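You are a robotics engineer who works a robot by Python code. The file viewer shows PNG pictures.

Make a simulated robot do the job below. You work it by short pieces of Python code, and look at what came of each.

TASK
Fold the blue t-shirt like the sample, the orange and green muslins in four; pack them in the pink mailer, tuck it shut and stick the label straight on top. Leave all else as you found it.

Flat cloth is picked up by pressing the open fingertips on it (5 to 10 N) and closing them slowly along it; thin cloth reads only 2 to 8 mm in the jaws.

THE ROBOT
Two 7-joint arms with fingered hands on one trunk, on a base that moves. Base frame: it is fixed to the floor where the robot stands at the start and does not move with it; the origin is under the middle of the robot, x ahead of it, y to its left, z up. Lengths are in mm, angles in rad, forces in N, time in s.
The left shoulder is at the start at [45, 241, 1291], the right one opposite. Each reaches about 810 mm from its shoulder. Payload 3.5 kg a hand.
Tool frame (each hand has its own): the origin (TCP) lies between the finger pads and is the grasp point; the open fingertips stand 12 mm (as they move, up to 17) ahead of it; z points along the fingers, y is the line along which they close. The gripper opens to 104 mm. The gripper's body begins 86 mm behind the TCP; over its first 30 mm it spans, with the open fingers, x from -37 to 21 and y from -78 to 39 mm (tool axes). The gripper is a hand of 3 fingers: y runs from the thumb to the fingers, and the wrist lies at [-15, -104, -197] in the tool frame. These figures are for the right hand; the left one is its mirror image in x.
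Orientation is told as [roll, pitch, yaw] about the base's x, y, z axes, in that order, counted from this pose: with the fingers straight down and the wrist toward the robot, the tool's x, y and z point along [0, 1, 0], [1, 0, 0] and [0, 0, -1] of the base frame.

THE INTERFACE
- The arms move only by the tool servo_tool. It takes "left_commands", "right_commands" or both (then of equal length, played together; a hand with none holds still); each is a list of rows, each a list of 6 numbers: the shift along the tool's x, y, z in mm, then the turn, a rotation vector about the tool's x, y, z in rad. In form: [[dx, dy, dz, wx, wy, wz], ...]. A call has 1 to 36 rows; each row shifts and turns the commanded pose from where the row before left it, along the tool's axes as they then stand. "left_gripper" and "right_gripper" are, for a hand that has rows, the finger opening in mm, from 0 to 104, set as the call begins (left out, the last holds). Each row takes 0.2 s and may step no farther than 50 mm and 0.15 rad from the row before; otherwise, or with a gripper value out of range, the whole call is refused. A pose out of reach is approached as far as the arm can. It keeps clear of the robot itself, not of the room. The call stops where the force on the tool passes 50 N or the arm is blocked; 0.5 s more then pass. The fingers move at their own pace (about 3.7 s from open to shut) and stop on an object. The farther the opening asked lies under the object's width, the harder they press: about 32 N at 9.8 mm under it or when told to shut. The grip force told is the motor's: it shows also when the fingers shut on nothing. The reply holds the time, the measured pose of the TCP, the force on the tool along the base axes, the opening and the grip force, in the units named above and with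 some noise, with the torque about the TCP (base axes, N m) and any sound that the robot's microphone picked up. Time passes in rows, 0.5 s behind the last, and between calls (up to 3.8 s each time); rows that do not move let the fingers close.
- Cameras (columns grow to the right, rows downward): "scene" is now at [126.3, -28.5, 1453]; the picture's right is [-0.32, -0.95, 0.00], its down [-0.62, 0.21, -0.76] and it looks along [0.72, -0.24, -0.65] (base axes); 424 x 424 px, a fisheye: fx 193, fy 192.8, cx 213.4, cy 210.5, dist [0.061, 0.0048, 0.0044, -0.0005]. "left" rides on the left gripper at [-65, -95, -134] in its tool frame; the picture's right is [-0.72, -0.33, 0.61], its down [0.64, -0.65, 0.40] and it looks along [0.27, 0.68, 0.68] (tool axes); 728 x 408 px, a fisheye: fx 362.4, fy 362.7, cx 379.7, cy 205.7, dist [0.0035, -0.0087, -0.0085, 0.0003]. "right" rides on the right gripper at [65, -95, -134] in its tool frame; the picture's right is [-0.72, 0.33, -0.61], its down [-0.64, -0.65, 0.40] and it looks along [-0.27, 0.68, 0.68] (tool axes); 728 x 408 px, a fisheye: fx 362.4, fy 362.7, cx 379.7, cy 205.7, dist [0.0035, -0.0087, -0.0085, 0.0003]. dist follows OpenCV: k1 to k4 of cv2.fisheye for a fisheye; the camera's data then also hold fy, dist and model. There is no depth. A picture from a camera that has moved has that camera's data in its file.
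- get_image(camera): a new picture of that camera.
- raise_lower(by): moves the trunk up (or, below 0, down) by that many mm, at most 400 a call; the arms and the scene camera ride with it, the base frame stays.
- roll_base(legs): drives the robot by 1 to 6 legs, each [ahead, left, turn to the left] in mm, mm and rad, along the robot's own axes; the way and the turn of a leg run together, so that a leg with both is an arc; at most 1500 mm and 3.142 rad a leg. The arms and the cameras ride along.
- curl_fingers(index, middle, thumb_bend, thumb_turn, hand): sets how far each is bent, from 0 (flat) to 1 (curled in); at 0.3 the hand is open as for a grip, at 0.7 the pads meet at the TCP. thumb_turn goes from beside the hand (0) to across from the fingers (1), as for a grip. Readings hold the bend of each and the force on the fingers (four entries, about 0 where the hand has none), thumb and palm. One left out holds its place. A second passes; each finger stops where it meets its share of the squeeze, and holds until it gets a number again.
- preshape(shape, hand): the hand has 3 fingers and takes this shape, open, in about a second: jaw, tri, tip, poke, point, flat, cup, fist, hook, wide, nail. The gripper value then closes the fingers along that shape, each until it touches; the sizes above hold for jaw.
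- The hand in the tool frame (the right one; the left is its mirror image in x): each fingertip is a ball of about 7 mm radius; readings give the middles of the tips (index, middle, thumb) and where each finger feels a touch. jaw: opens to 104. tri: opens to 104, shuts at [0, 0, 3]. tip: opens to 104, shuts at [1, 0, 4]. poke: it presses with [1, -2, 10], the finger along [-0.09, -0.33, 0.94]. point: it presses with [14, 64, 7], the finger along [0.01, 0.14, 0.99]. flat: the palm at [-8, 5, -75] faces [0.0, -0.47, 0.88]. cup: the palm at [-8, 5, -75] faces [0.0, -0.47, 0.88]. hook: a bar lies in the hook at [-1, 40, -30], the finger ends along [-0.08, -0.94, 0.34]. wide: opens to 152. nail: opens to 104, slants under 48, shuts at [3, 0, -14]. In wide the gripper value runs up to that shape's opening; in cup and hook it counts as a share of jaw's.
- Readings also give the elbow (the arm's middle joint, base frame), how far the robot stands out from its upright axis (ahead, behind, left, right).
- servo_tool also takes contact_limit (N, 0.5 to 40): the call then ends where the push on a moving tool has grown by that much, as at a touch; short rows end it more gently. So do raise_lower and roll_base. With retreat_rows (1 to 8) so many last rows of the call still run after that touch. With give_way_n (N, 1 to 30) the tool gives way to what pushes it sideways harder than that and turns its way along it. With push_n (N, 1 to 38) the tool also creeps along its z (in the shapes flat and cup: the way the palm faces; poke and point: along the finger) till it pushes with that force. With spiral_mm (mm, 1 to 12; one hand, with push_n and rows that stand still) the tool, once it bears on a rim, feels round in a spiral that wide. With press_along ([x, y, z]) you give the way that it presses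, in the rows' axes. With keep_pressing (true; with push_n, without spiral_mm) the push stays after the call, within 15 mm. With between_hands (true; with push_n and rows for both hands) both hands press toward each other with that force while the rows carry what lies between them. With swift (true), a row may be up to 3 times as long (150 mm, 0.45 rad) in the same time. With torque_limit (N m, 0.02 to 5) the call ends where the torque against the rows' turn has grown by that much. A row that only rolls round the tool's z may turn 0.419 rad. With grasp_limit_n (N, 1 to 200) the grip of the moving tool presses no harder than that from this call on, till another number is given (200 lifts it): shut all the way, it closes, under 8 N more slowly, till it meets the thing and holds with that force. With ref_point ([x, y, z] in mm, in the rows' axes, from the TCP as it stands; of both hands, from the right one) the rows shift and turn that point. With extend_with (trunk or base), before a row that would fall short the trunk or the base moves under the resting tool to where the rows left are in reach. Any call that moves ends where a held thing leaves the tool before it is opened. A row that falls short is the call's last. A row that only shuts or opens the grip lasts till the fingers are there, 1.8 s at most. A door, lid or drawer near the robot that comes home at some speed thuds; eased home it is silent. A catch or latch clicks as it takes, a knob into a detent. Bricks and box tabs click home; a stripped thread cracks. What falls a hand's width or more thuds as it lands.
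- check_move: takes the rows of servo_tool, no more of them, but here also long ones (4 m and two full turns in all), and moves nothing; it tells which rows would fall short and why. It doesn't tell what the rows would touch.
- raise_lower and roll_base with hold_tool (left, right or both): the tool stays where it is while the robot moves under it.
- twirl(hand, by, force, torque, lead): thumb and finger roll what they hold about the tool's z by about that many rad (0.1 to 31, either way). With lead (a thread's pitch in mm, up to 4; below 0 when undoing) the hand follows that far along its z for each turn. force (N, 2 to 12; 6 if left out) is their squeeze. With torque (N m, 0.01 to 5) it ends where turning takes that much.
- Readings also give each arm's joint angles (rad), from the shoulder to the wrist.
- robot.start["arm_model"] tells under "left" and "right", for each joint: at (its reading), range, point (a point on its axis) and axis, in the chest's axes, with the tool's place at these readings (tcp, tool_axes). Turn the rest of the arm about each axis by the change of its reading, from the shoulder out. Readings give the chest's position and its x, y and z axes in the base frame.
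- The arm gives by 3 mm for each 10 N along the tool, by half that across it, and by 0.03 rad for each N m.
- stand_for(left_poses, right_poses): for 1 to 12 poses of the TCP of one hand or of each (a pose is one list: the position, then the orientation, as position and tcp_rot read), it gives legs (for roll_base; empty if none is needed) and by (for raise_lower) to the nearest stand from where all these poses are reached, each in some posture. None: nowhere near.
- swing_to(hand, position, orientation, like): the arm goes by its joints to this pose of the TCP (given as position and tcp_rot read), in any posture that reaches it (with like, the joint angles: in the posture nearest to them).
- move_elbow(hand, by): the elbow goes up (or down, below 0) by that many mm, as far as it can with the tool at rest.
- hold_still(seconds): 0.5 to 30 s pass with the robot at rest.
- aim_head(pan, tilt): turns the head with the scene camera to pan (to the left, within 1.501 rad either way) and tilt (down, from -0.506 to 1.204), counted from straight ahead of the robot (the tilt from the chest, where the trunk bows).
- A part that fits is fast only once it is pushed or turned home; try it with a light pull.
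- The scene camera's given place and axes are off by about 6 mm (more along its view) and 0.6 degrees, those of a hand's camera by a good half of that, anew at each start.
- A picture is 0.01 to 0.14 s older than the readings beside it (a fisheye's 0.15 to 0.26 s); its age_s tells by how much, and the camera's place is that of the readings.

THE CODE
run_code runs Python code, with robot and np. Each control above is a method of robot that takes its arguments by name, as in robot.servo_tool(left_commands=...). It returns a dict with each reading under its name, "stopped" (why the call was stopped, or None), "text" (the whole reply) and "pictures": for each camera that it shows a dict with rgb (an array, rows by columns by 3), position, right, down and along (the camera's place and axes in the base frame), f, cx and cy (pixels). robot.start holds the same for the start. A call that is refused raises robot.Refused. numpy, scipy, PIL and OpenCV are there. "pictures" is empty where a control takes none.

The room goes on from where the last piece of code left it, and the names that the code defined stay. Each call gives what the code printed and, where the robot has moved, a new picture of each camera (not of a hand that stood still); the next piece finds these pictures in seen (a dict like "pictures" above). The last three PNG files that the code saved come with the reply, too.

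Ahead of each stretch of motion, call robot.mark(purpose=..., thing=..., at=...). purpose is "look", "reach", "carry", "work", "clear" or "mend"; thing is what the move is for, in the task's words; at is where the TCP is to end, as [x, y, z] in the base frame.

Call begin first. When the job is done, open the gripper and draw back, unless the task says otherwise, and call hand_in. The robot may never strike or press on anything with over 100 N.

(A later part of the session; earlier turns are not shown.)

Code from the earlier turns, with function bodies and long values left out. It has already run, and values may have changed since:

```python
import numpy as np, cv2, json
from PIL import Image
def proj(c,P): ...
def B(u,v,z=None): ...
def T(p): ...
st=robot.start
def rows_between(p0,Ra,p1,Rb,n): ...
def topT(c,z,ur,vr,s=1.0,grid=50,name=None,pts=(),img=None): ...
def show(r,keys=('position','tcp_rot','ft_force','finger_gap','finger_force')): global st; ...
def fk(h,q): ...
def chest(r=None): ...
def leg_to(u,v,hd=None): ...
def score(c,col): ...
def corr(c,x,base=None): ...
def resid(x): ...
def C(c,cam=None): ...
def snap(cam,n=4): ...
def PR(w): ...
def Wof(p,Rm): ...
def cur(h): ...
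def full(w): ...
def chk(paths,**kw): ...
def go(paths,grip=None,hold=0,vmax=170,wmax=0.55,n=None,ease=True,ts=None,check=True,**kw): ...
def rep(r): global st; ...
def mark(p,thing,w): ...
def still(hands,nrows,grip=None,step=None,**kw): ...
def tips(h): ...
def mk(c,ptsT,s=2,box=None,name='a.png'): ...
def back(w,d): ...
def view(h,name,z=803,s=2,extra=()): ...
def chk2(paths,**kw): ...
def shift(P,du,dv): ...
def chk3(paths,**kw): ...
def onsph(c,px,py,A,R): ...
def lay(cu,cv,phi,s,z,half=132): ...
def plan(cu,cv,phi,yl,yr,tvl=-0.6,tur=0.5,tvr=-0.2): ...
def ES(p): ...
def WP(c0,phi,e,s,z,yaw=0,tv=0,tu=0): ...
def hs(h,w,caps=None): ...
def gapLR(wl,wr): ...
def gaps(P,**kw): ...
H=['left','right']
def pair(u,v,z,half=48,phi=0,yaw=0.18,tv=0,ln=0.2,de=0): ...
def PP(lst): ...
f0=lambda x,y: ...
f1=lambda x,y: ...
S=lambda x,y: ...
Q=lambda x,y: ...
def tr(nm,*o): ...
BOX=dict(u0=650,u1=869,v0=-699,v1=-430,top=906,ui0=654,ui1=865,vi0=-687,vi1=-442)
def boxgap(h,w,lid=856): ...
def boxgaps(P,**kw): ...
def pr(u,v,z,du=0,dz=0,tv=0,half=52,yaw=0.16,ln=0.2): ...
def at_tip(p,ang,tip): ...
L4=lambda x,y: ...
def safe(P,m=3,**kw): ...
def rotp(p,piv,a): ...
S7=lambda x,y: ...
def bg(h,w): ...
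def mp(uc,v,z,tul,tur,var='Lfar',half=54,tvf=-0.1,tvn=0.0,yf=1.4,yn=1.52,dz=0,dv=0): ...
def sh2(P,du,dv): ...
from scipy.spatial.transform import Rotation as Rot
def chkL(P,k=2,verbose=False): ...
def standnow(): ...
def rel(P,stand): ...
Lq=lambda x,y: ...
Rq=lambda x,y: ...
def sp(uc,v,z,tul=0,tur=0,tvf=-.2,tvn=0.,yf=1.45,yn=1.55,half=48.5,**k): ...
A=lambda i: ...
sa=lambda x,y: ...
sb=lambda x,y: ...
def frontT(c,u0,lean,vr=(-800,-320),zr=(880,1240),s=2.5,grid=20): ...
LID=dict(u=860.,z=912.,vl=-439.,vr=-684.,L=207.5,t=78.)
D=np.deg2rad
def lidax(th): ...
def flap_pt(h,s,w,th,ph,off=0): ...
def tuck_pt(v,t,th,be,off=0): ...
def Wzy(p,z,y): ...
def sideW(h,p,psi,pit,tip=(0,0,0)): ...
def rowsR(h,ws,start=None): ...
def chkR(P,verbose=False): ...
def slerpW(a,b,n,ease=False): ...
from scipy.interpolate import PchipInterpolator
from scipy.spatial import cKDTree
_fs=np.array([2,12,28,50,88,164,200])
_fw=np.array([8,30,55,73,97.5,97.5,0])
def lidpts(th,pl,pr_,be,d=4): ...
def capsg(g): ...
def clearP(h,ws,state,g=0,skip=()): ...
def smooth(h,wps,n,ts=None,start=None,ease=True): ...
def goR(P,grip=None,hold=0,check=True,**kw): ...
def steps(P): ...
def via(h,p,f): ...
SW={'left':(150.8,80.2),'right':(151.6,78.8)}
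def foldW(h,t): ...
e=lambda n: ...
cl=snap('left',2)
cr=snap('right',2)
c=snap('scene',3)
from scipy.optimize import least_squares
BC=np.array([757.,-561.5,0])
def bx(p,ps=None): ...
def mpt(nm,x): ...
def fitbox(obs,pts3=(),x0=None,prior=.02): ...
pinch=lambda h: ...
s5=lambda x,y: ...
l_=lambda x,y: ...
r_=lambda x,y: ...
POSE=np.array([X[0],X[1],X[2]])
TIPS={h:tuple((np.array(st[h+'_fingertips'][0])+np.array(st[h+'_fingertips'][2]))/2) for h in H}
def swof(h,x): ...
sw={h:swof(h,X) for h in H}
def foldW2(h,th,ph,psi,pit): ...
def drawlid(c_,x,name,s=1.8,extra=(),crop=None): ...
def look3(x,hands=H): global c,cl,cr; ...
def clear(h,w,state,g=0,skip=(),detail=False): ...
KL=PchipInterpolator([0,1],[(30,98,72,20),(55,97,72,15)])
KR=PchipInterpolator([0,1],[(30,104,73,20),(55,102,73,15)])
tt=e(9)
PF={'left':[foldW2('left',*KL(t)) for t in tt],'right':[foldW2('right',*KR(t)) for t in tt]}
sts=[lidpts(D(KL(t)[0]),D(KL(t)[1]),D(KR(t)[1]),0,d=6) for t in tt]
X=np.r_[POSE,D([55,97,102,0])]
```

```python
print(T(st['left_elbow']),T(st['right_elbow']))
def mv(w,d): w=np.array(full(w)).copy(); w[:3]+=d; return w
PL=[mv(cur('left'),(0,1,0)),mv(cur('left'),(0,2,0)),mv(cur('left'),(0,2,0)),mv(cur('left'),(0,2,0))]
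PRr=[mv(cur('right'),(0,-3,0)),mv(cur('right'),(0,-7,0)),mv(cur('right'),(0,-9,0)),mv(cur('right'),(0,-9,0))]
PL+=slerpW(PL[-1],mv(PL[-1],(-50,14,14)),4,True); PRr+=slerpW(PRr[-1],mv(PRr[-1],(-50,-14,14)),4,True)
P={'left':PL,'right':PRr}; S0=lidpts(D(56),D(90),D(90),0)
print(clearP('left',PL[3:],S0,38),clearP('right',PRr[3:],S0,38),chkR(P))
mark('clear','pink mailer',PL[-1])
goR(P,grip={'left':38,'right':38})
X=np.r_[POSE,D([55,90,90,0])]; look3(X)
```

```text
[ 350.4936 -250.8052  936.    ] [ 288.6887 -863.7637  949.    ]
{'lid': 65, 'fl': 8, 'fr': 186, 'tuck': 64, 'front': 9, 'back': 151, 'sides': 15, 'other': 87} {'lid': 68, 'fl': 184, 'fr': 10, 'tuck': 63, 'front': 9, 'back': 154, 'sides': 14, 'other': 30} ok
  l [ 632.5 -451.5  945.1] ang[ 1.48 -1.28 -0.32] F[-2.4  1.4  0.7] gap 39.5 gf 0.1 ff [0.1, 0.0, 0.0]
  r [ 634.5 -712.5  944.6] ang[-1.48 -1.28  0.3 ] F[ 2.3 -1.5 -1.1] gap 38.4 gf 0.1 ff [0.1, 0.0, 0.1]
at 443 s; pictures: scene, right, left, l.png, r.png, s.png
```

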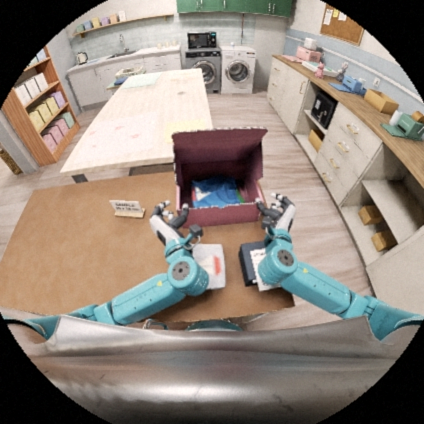

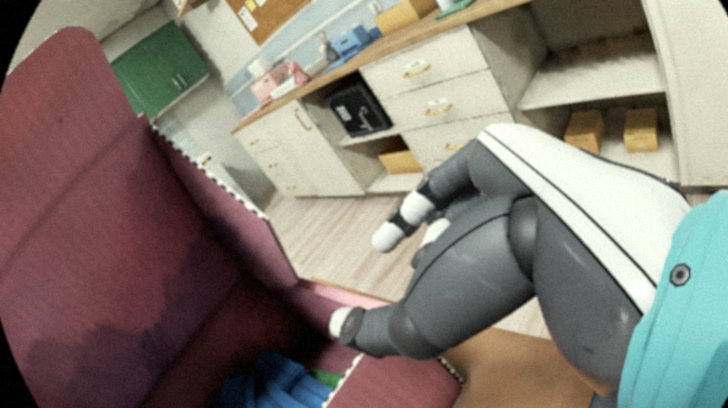

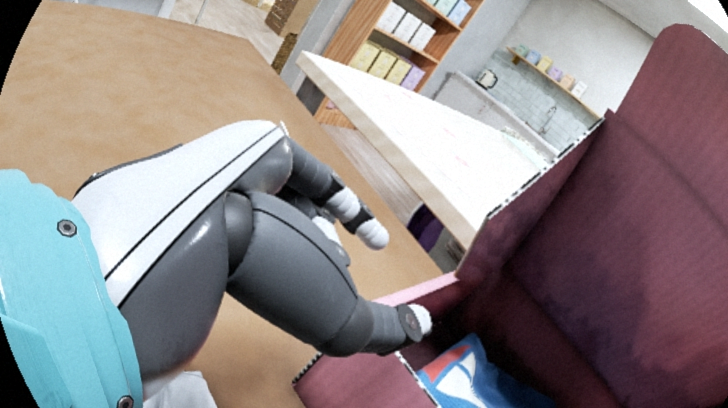

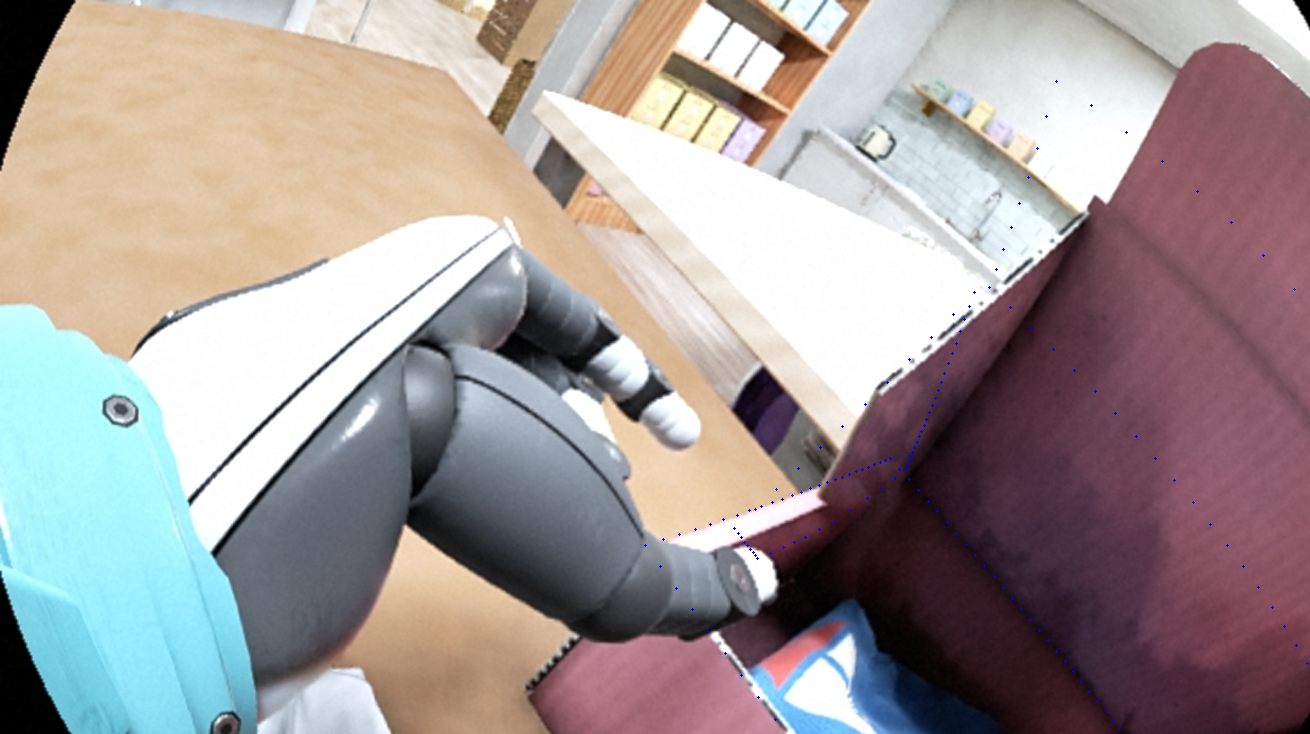

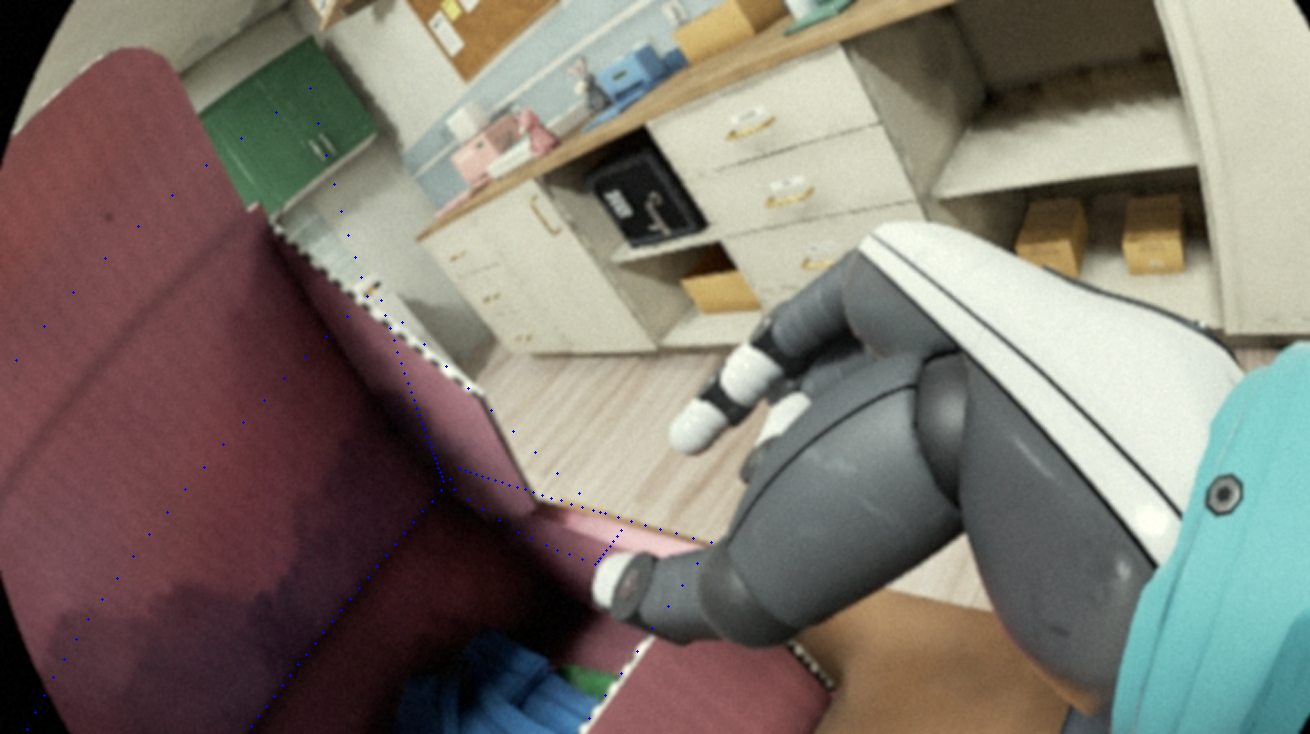

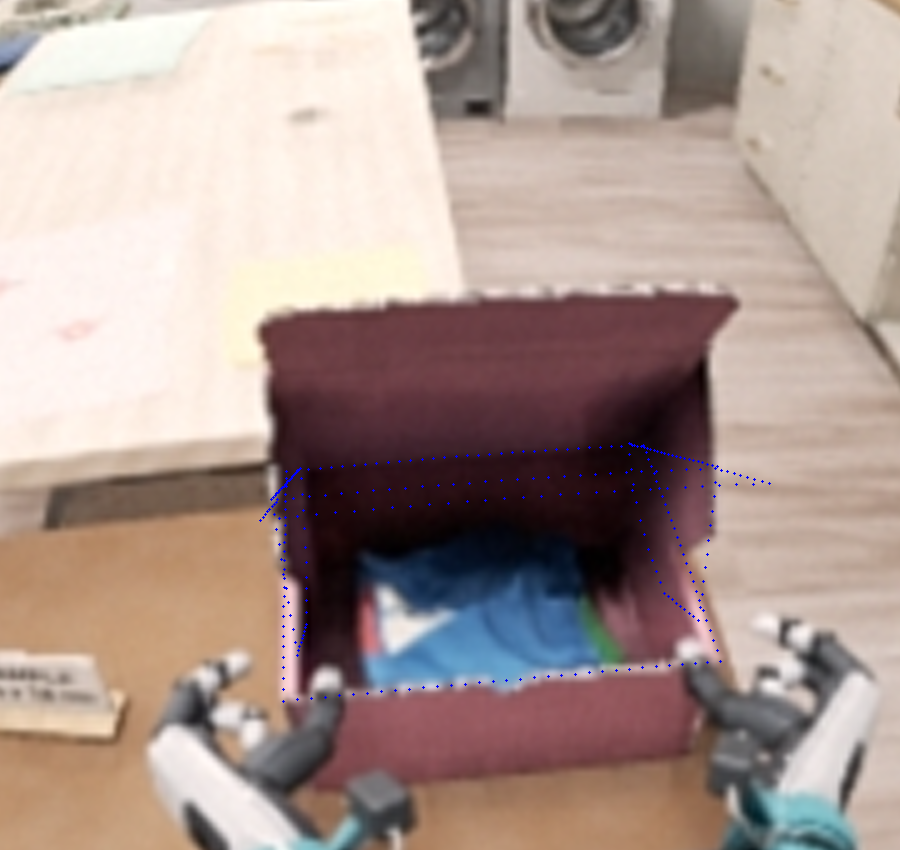

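```python
X=fitbox([('BL',s5(313,793)),('BR',s5(693,755)),('notch',s5(508,680)),('TL',l_(1095,197)),('FL1',l_(878,390)),('FL2',l_(823,497)),('HL',l_(905,478)),('BL',l_(528,692)),('TR',r_(257,205)),('HR',r_(445,495)),('FR1',r_(482,395)),('FR2',r_(535,508)),('BR',r_(833,685))],[],[*POSE,*D([37,90,90,0])])
look3(X)
```

```text
du,dv [ -3.1 -18.9] yaw,th,pl,pr,be [ 1.3 36.3 89.9 90.2  0. ]
[-1.4  0.2 -1.5 -0.1 -0.5 -1.5 -1.4 -2.   0.4  0.7 -1.4  0.2  0.5 -4.7 -3.3 -1.4  2.6 -1.3 -1.  -8.  -1.3  0.5 -0.4 -1.9  1.4 -1.7]
at 443 s; pictures: l.png, r.png, s.png
```

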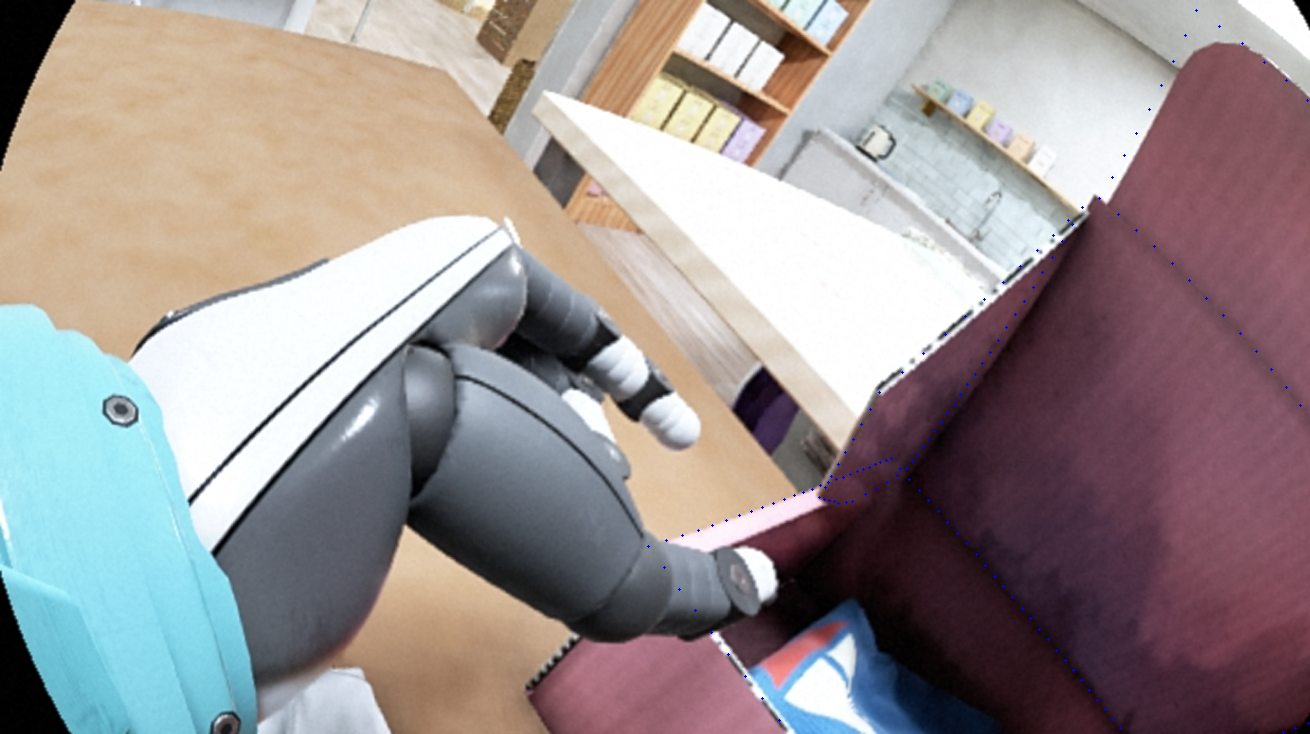

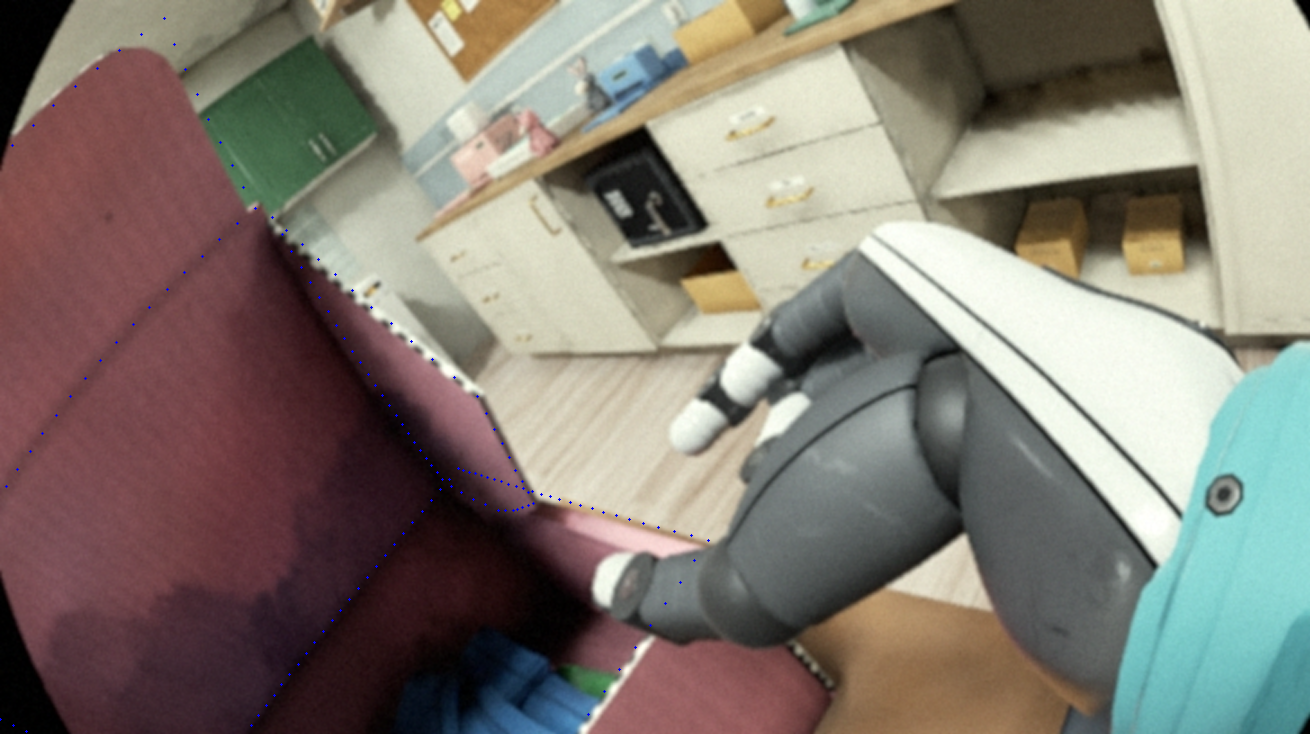

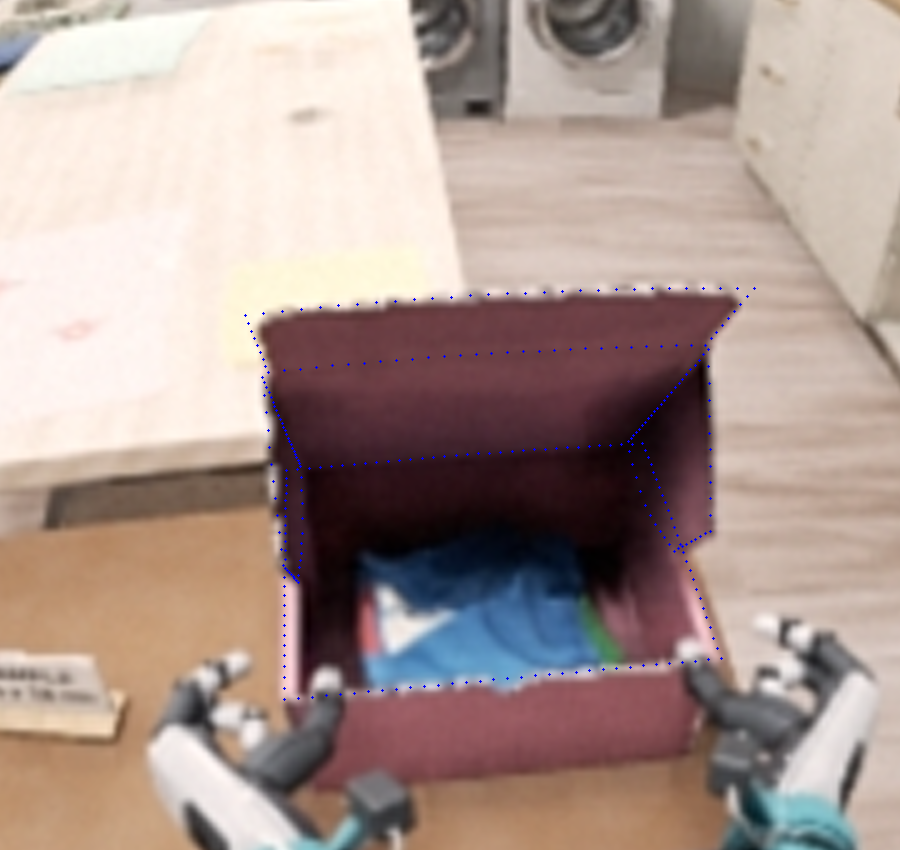

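```python
POSE=X[:3].copy(); S1=lidpts(D(36.3),D(90),D(90),0); S2=lidpts(D(65),D(90),D(90),D(100))
for g in (104,):
  for psi in (-35,-28,-20):
    for p in (25,40,52):
        w=sideW('left',bx([871,-458,888]),D(psi),D(p),(0,g/2+7,3))
        cl_=clear('left',w,S1,g); P={'left':slerpW(cur('left'),mv(w,(-30,60,20)),6)+[w]}
        print(g,psi,p,{k_:int(v) for k_,v in cl_.items() if v<30},str(chkR(P))[:150])
```

```text
104 -35 25 {'lid': 15, 'fl': 19, 'back': 1, 'sides': 12} ['left hand would fall short: row 6, 7 (row 6: the arm is stretched; short by 15.0 mm and 0.157 rad; the last pose is in reach with the trunk moved by
104 -35 40 {'lid': 13, 'fl': 16, 'back': 1, 'sides': 12} ['left hand would fall short: row 6, 7 (row 6: the arm is stretched; short by 4.0 mm and 0.035 rad; the last pose is in reach with the trunk moved by 
104 -35 52 {'lid': 11, 'fl': 15, 'back': 0, 'sides': 12} ['left hand would fall short: row 7 (row 7: the arm is stretched; short by 22.0 mm and 0.0 rad; the last pose is in reach with the trunk moved by -100
104 -28 25 {'lid': 14, 'fl': 18, 'back': 1, 'sides': 10} ['left hand would fall short: row 6, 7 (row 6: the arm is stretched; short by 5.0 mm and 0.052 rad; the last pose is in reach with the trunk moved by 
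104 -28 40 {'lid': 12, 'fl': 15, 'back': 1, 'sides': 11} ['left hand would fall short: row 7 (row 7: the arm is stretched; short by 24.0 mm and 0.0 rad; the last pose is in reach with the trunk moved by -100
104 -28 52 {'lid': 9, 'fl': 13, 'back': 0, 'sides': 11} ok
104 -20 25 {'lid': 14, 'fl': 16, 'back': 1, 'sides': 5} ['left hand would fall short: row 7 (row 7: the arm is stretched; short by 22.0 mm and 0.0 rad; the last pose is in reach with the trunk moved by -100
104 -20 40 {'lid': 10, 'fl': 13, 'back': 1, 'sides': 4} ok
104 -20 52 {'lid': 8, 'fl': 12, 'back': 0, 'sides': 4} ok
at 443 s; pictures: scene
```

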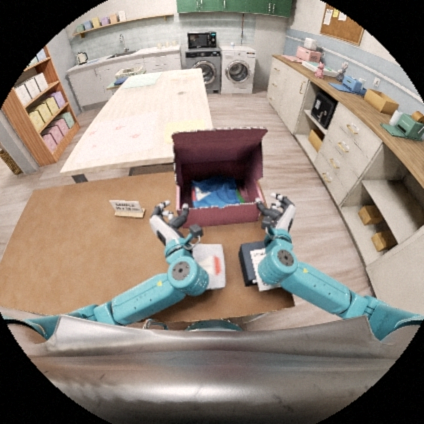

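```python
def frontW(p,E,A,tip=(0,0,0)):
    Rb=Rot.from_euler('z',POSE[2]); z=np.array([np.cos(E),0,-np.sin(E)]); y=np.array([np.sin(E),0,np.cos(E)])
    z=z*np.cos(A)+np.array([0,1.,0])*np.sin(A); z=Rb.apply(z); y=Rb.apply(y); x=np.cross(y,z)
    return Wzy(np.array(p)-(tip[0]*x+tip[1]*y+tip[2]*z),z,y)
WS=sideW('left',bx([872,-456,890]),D(-23),D(50),(0,59,3))
WS0=sideW('left',bx([880,-425,925]),D(-14),D(48),(0,59,3))
def viaW(a,b,p,f): w=np.array(slerpW(a,b,20)[int(round(f*20))-1]); w[:3]=p; return w
TR_=(0.8,-3.5,3); VT=-487; A_=D(15)
WP0=frontW(bx(tuck_pt(VT,63+38,D(36.3),0)),D(30),A_,TR_); WP1=frontW(bx(tuck_pt(VT,63,D(36.3),0)),D(30),A_,TR_)
N=22
PL=smooth('left',[viaW(cur('left'),WS0,(650,-395,965),.25),viaW(cur('left'),WS0,(750,-372,960),.7),WS0],N)
PRr=smooth('right',[viaW(cur('right'),WP0,(600,-670,1010),.3),viaW(cur('right'),WP0,(610,-570,1130),.75),WP0],N)
P={'left':PL,'right':PRr}
print(clearP('left',PL,S1,104),clearP('right',PRr,S1,40)); print(steps(P),chkR(P),min(gapLR(a,b) for a,b in zip(PL,PRr)))
P2={'left':slerpW(WS0,WS,4,True),'right':slerpW(WP0,WP1,4,True)}
print(clearP('left',P2['left'],S1,104),clearP('right',P2['right'],S1,40))
KK=PchipInterpolator([0,1,2,3,4],[(36.3,0,30),(44,12,27),(47,30,20),(48,50,13),(48,68,10)])
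PT=[frontW(bx(tuck_pt(VT,63,D(KK(t)[0]),D(KK(t)[1]))),D(KK(t)[2]),A_,TR_) for t in np.linspace(0,4,6)[1:]]
P3={'left':PL[1::2]+P2['left'][1::2]+[WS]*5,'right':PRr[1::2]+P2['right'][1::2]+PT}
print(chkR(P3),[int(gapLR(WS,w)) for w in PT],[int(clear('right',w,{},0)['other']) for w in PT]); print(np.round(PT,1))
```

```text
{'lid': 19, 'fl': 18, 'fr': 207, 'tuck': 82, 'front': 38, 'back': 16, 'sides': 16, 'other': 87} {'lid': 87, 'fl': 103, 'fr': 48, 'tuck': 16, 'front': 35, 'back': 211, 'sides': 36, 'other': 47}
{'left': (np.float64(14.9), np.float64(0.091)), 'right': (np.float64(21.2), np.float64(0.083))} ok 88.25791918927595
{'lid': 6, 'fl': 8, 'fr': 219, 'tuck': 74, 'front': 102, 'back': 1, 'sides': 6, 'other': 80} {'lid': 51, 'fl': 71, 'fr': 188, 'tuck': 12, 'front': 178, 'back': 252, 'sides': 187, 'other': 200}
ok [132, 134, 134, 133, 130] [164, 123, 80, 45, 25]
[[ 663.4 -509.5 1106.8    0.    -1.1    0.3]
 [ 646.  -509.8 1083.2    0.    -1.2    0.3]
 [ 637.8 -510.  1061.1    0.    -1.3    0.3]
 [ 637.5 -510.  1042.     0.    -1.4    0.3]
 [ 642.4 -509.9 1027.1    0.    -1.4    0.3]]
at 443 s; pictures: scene
```

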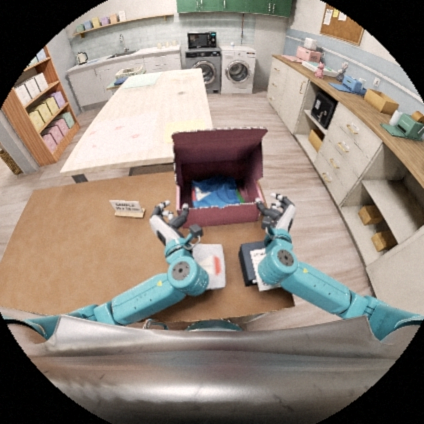

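```python
N=18
PL=smooth('left',[viaW(cur('left'),WS0,(650,-395,965),.25),viaW(cur('left'),WS0,(750,-372,960),.7),WS0],N)
PRr=smooth('right',[viaW(cur('right'),WP0,(600,-670,1010),.3),viaW(cur('right'),WP0,(610,-570,1130),.75),WP0],N)
mark('reach','pink mailer',WP1)
goR({'left':PL,'right':PRr},grip={'left':104,'right':40})
print(T(st['left_elbow']),T(st['right_elbow']),st['left_fingertips'],tips('left'))
cl=snap('left',2); cr=snap('right',2); c=snap('scene',3)
drawlid(cl,X,'l.png',extra=[bx([862,-428,910]),bx([862,-428,801])]); drawlid(cr,X,'r.png',extra=[bx(tuck_pt(VT,63,D(36.3),0))]); drawlid(c,X,'s.png',s=5,crop=(600,350,1500,1200))
```

```text
l [ 816.8 -423.9  927.4] ang[-0.32  0.21 -0.7 ] F[-0.7  1.9  3. ] gap 95.4 gf 0.2 ff [0.1, 0.0, 0.1]
  r [ 672.  -509.7 1165.6] ang[ 0.   -1.05  0.28] F[ 1.9 -1.6 -0.8] gap 39.5 gf 0.0 ff [0.1, 0.0, 0.0]
[ 502.2072 -149.3214 1133.    ] [ 438.9269 -831.5535 1050.    ] [[0.9, 56.7, 2.8], [9.0, -3.8, -46.7], [0.4, -58.6, 0.6]] [[ 871.5 -438.8  924.8]
 [ 822.2 -386.3  956.2]
 [ 759.9 -409.9  926.6]]
at 449 s; pictures: scene, right, left, l.png, r.png, s.png
```

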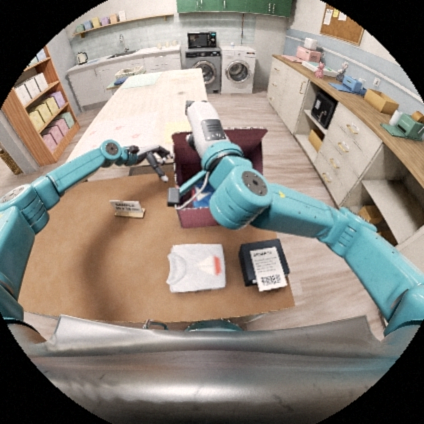

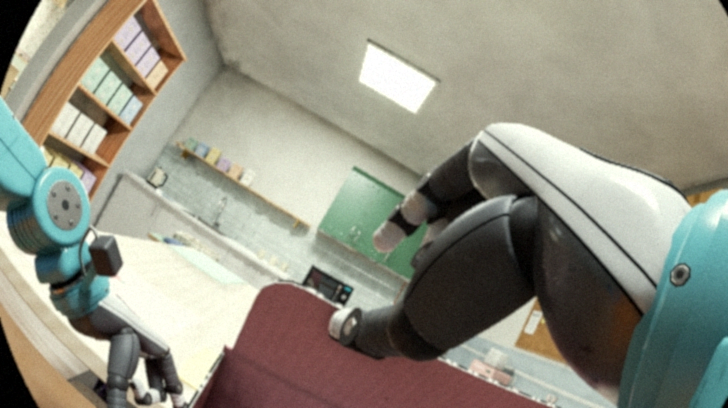

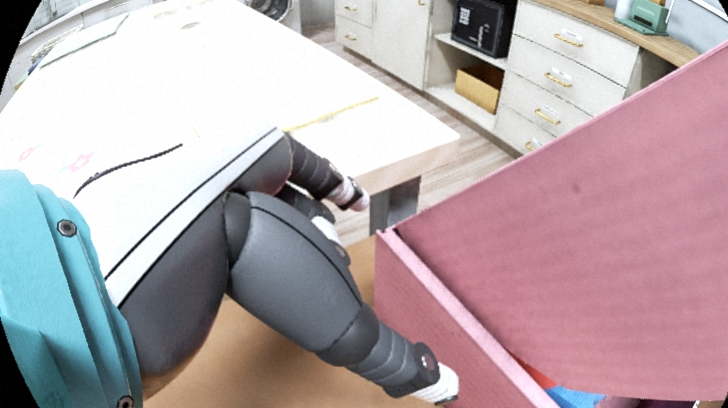

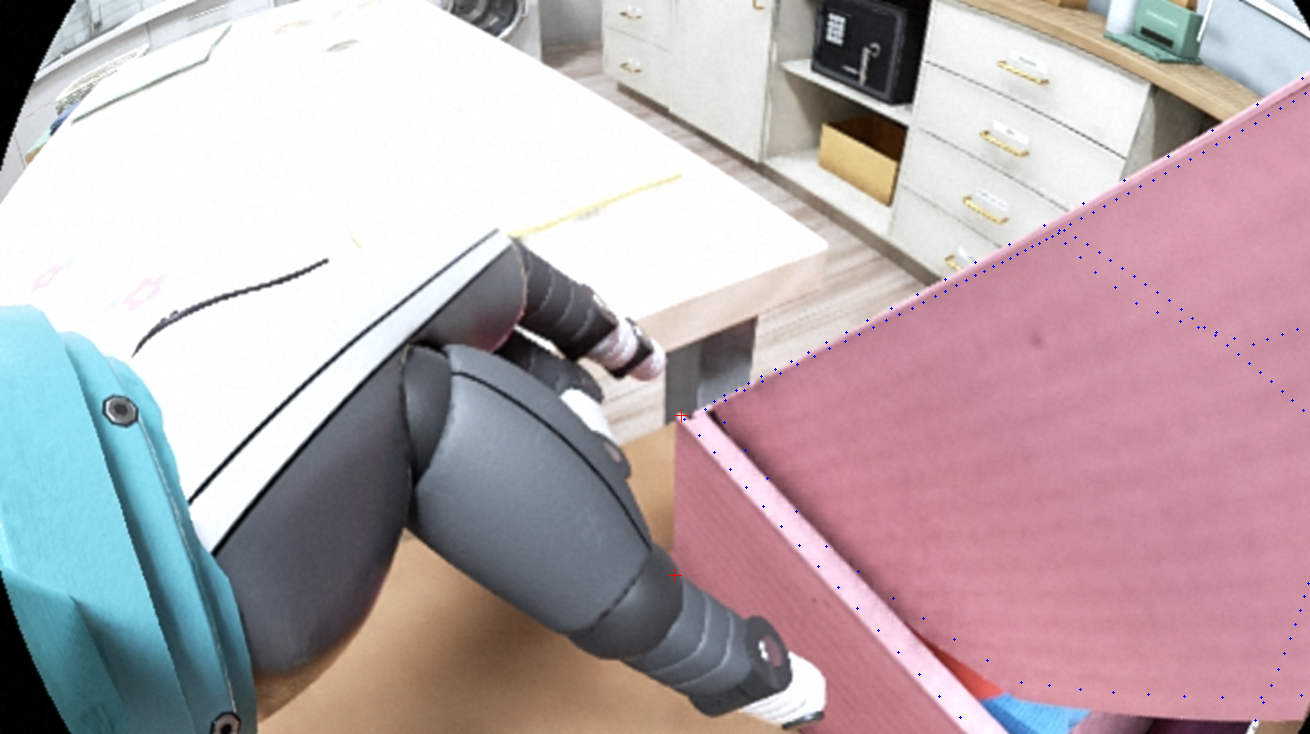

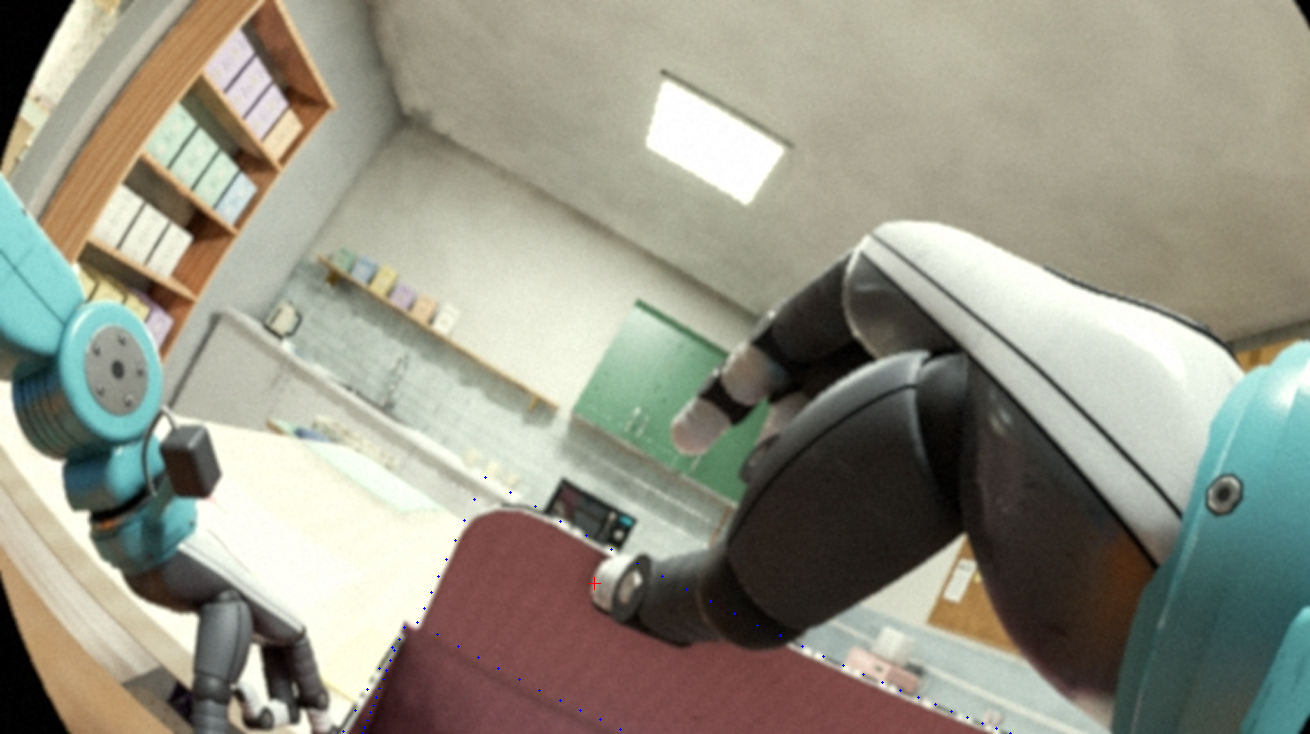

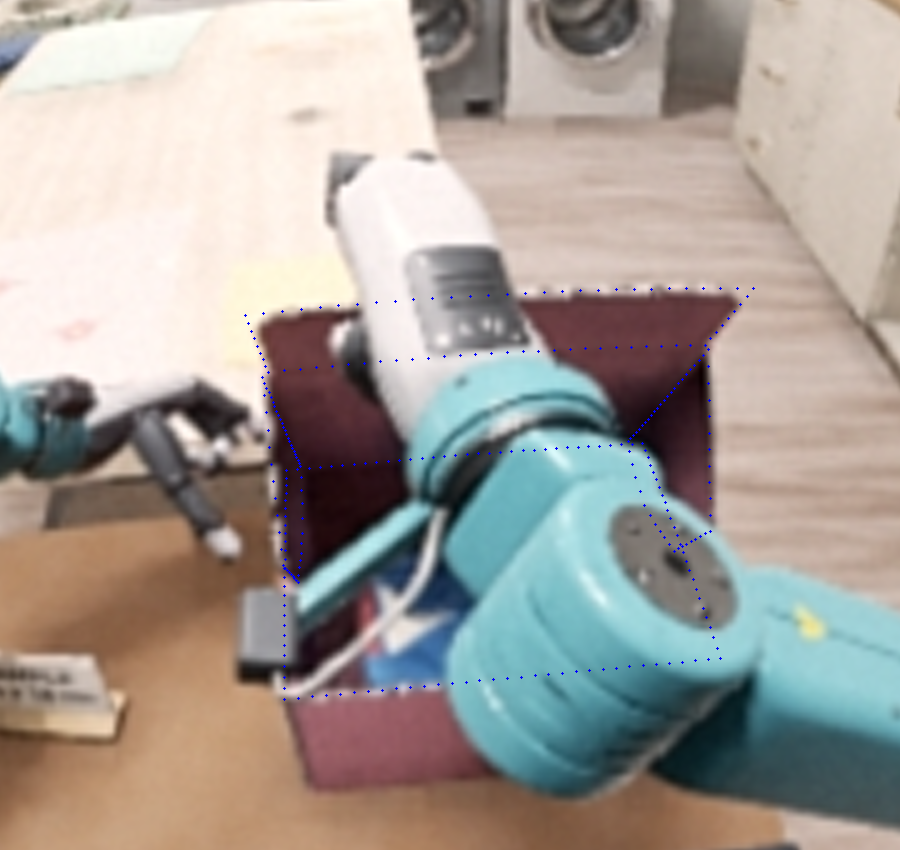

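```python
WS=sideW('left',bx([872.5,-456,890]),D(-23),D(50),(0.9,57,2.8))
mid=viaW(cur('left'),WS,(cur('left')[:3]+WS[:3])/2+[4,0,0],.5)
P2={'left':smooth('left',[mid,WS],5),'right':slerpW(cur('right'),WP1,5,True)}
print(clearP('left',P2['left'],S1,100),clearP('right',P2['right'],S1,40),chkR(P2))
goR(P2)
still(['right'],8,grip={'right':0},grasp_limit_n=18)
print(st['left_fingertips'],tips('left')[0],bx([862,-456,890])); print(st['right_fingertips'],tips('right'))
look3(X)
```

```text
{'lid': 9, 'fl': 11, 'fr': 219, 'tuck': 72, 'front': 104, 'back': 2, 'sides': 9, 'other': 81} {'lid': 51, 'fl': 71, 'fr': 188, 'tuck': 12, 'front': 178, 'back': 252, 'sides': 187, 'other': 200} ok
  l [ 815.3 -449.6  893.3] ang[-0.5   0.31 -0.64] F[0.1 2.5 3. ] gap 95.4 gf 0.2 ff [0.0, 1.0, 0.0]
  r [ 694.9 -508.6 1134.1] ang[ 0.02 -1.04  0.28] F[ 1.8 -1.6 -0.5] gap 39.5 gf 0.1 ff [0.0, 0.0, 0.0]
  l [ 815.2 -450.1  893.3] ang[-0.5   0.31 -0.64] F[-0.2  2.   3. ] gap 95.4 gf 0.0 ff [0.1, 0.2, 0.0]
  r [ 694.5 -507.8 1134.2] ang[ 0.02 -1.04  0.28] F[ 2.  -2.  -0.9] gap 0.0 gf 17.9 ff [16.8, 0.0, 17.0]
[[0.9, 56.7, 2.8], [9.0, -3.8, -46.7], [0.4, -58.6, 0.6]] [ 867.1 -473.   890.7] [ 856.5162 -472.5841  890.    ]
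[[2.7, 5.7, 3.9], [-7.3, -2.1, -58.0], [0.1, -7.9, 3.5]] [[ 699.9 -504.  1137.6]
 [ 647.2 -531.  1159.7]
 [ 693.4 -506.8 1125.7]]
at 460 s; pictures: scene, right, left, l.png, r.png, s.png
```

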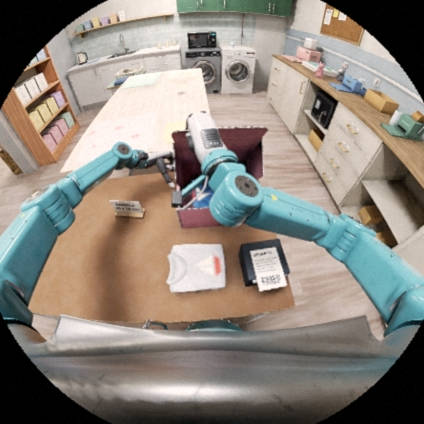

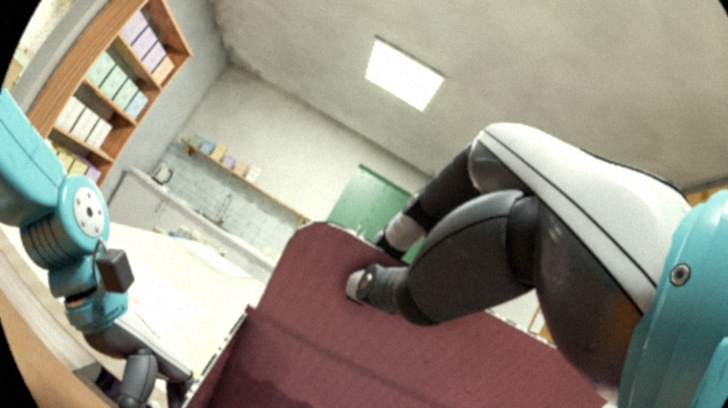

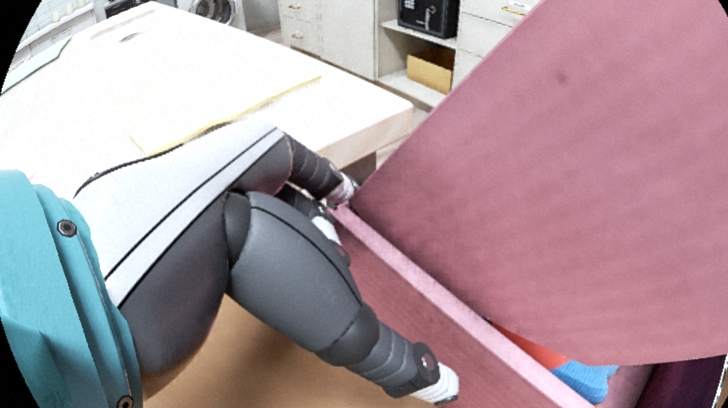

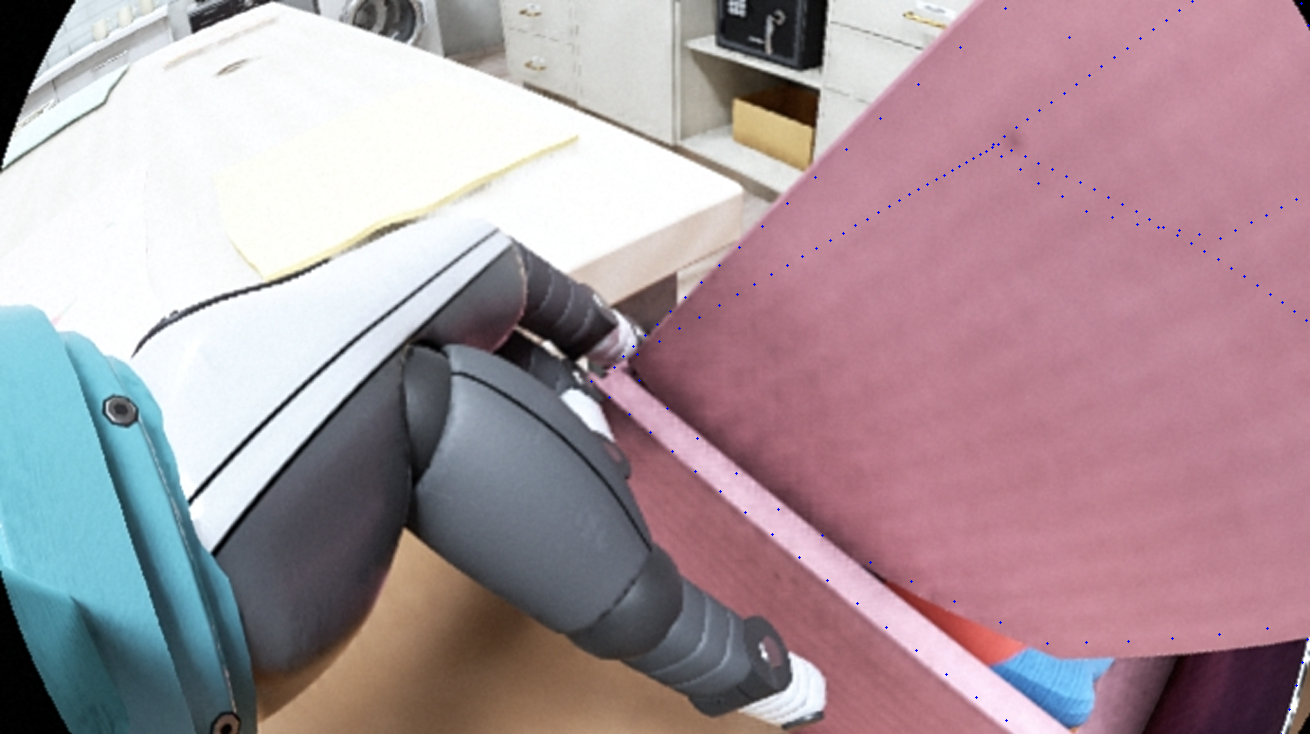

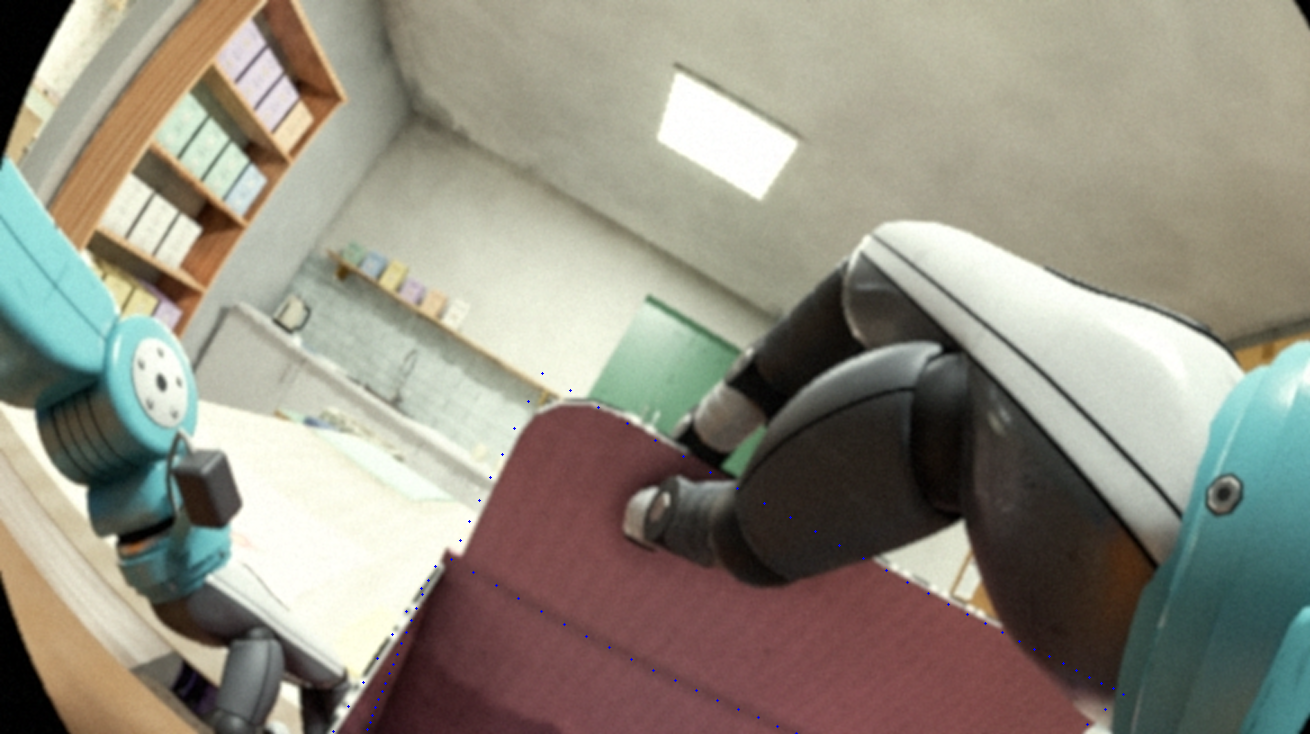

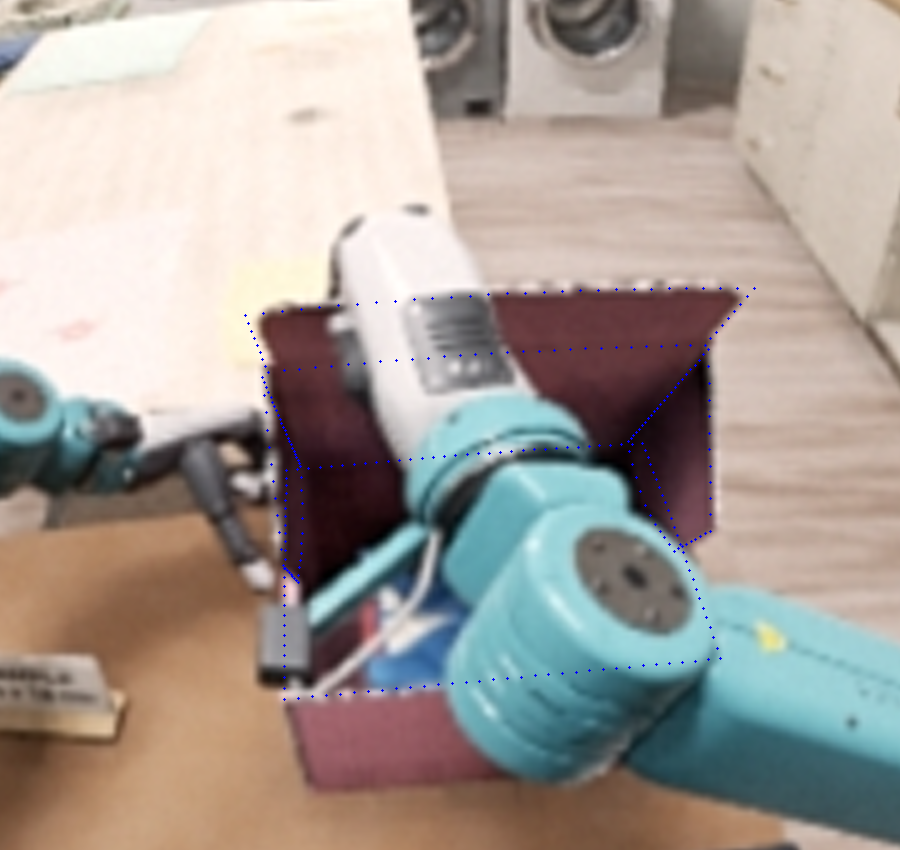

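```python
TR_=tuple((np.array(st['right_fingertips'][0])+np.array(st['right_fingertips'][2]))/2)
ibx=lambda p:BC+Rot.from_euler('z',-POSE[2]).apply(np.array(p)-BC-np.array([POSE[0],POSE[1],0]))
q=ibx(pinch('right')); rr=np.hypot(q[0]-860,q[2]-912); th0=np.rad2deg(np.arctan2(860-q[0],q[2]-912)); tp=rr-207.5; VT=q[1]; print(tp,th0,VT)
KK=PchipInterpolator([0,1,2,3,4],[(th0,0,30),(44,13,27),(47,31,21),(48,50,16),(48,69,13)])
tw=lambda t:frontW(bx(tuck_pt(VT,tp,D(KK(t)[0]),D(KK(t)[1]))),D(KK(t)[2]),A_,TR_)
print((tw(0)-cur('right')).round(2))
P={'right':[tw(t) for t in 2*e(10)]}; print(steps(P))
mark('work','pink mailer',tw(4))
goR(P)
print(st['right_fingertips'],st['left_fingertips'])
X=np.r_[POSE,D([47,90,90,31])]; look3(X)
```

```text
63.4002289851627 35.82435314476431 -485.24110180730895
[-0.01 -0.    0.01 -0.   -0.   -0.  ]
{'right': (np.float64(12.0), np.float64(0.026))}
  l [ 814.5 -449.6  893. ] ang[-0.5   0.31 -0.64] F[0.7 2.3 2.7] gap 98.0 gf 0.0 ff [1.1, 0.1, 0.0]
  r [ 636.6 -508.8 1071.2] ang[ 0.01 -1.21  0.29] F[-1.6 -1.9  3.7] gap 0.0 gf 18.1 ff [17.8, 0.0, 16.5]
[[0.8, 6.6, 4.6], [-7.3, -2.1, -58.0], [0.2, -6.3, 3.3]] [[0.0, 60.6, 2.3], [9.0, -3.8, -46.7], [0.4, -58.6, 0.6]]
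at 462 s; pictures: scene, right, l.png, r.png, s.png
```

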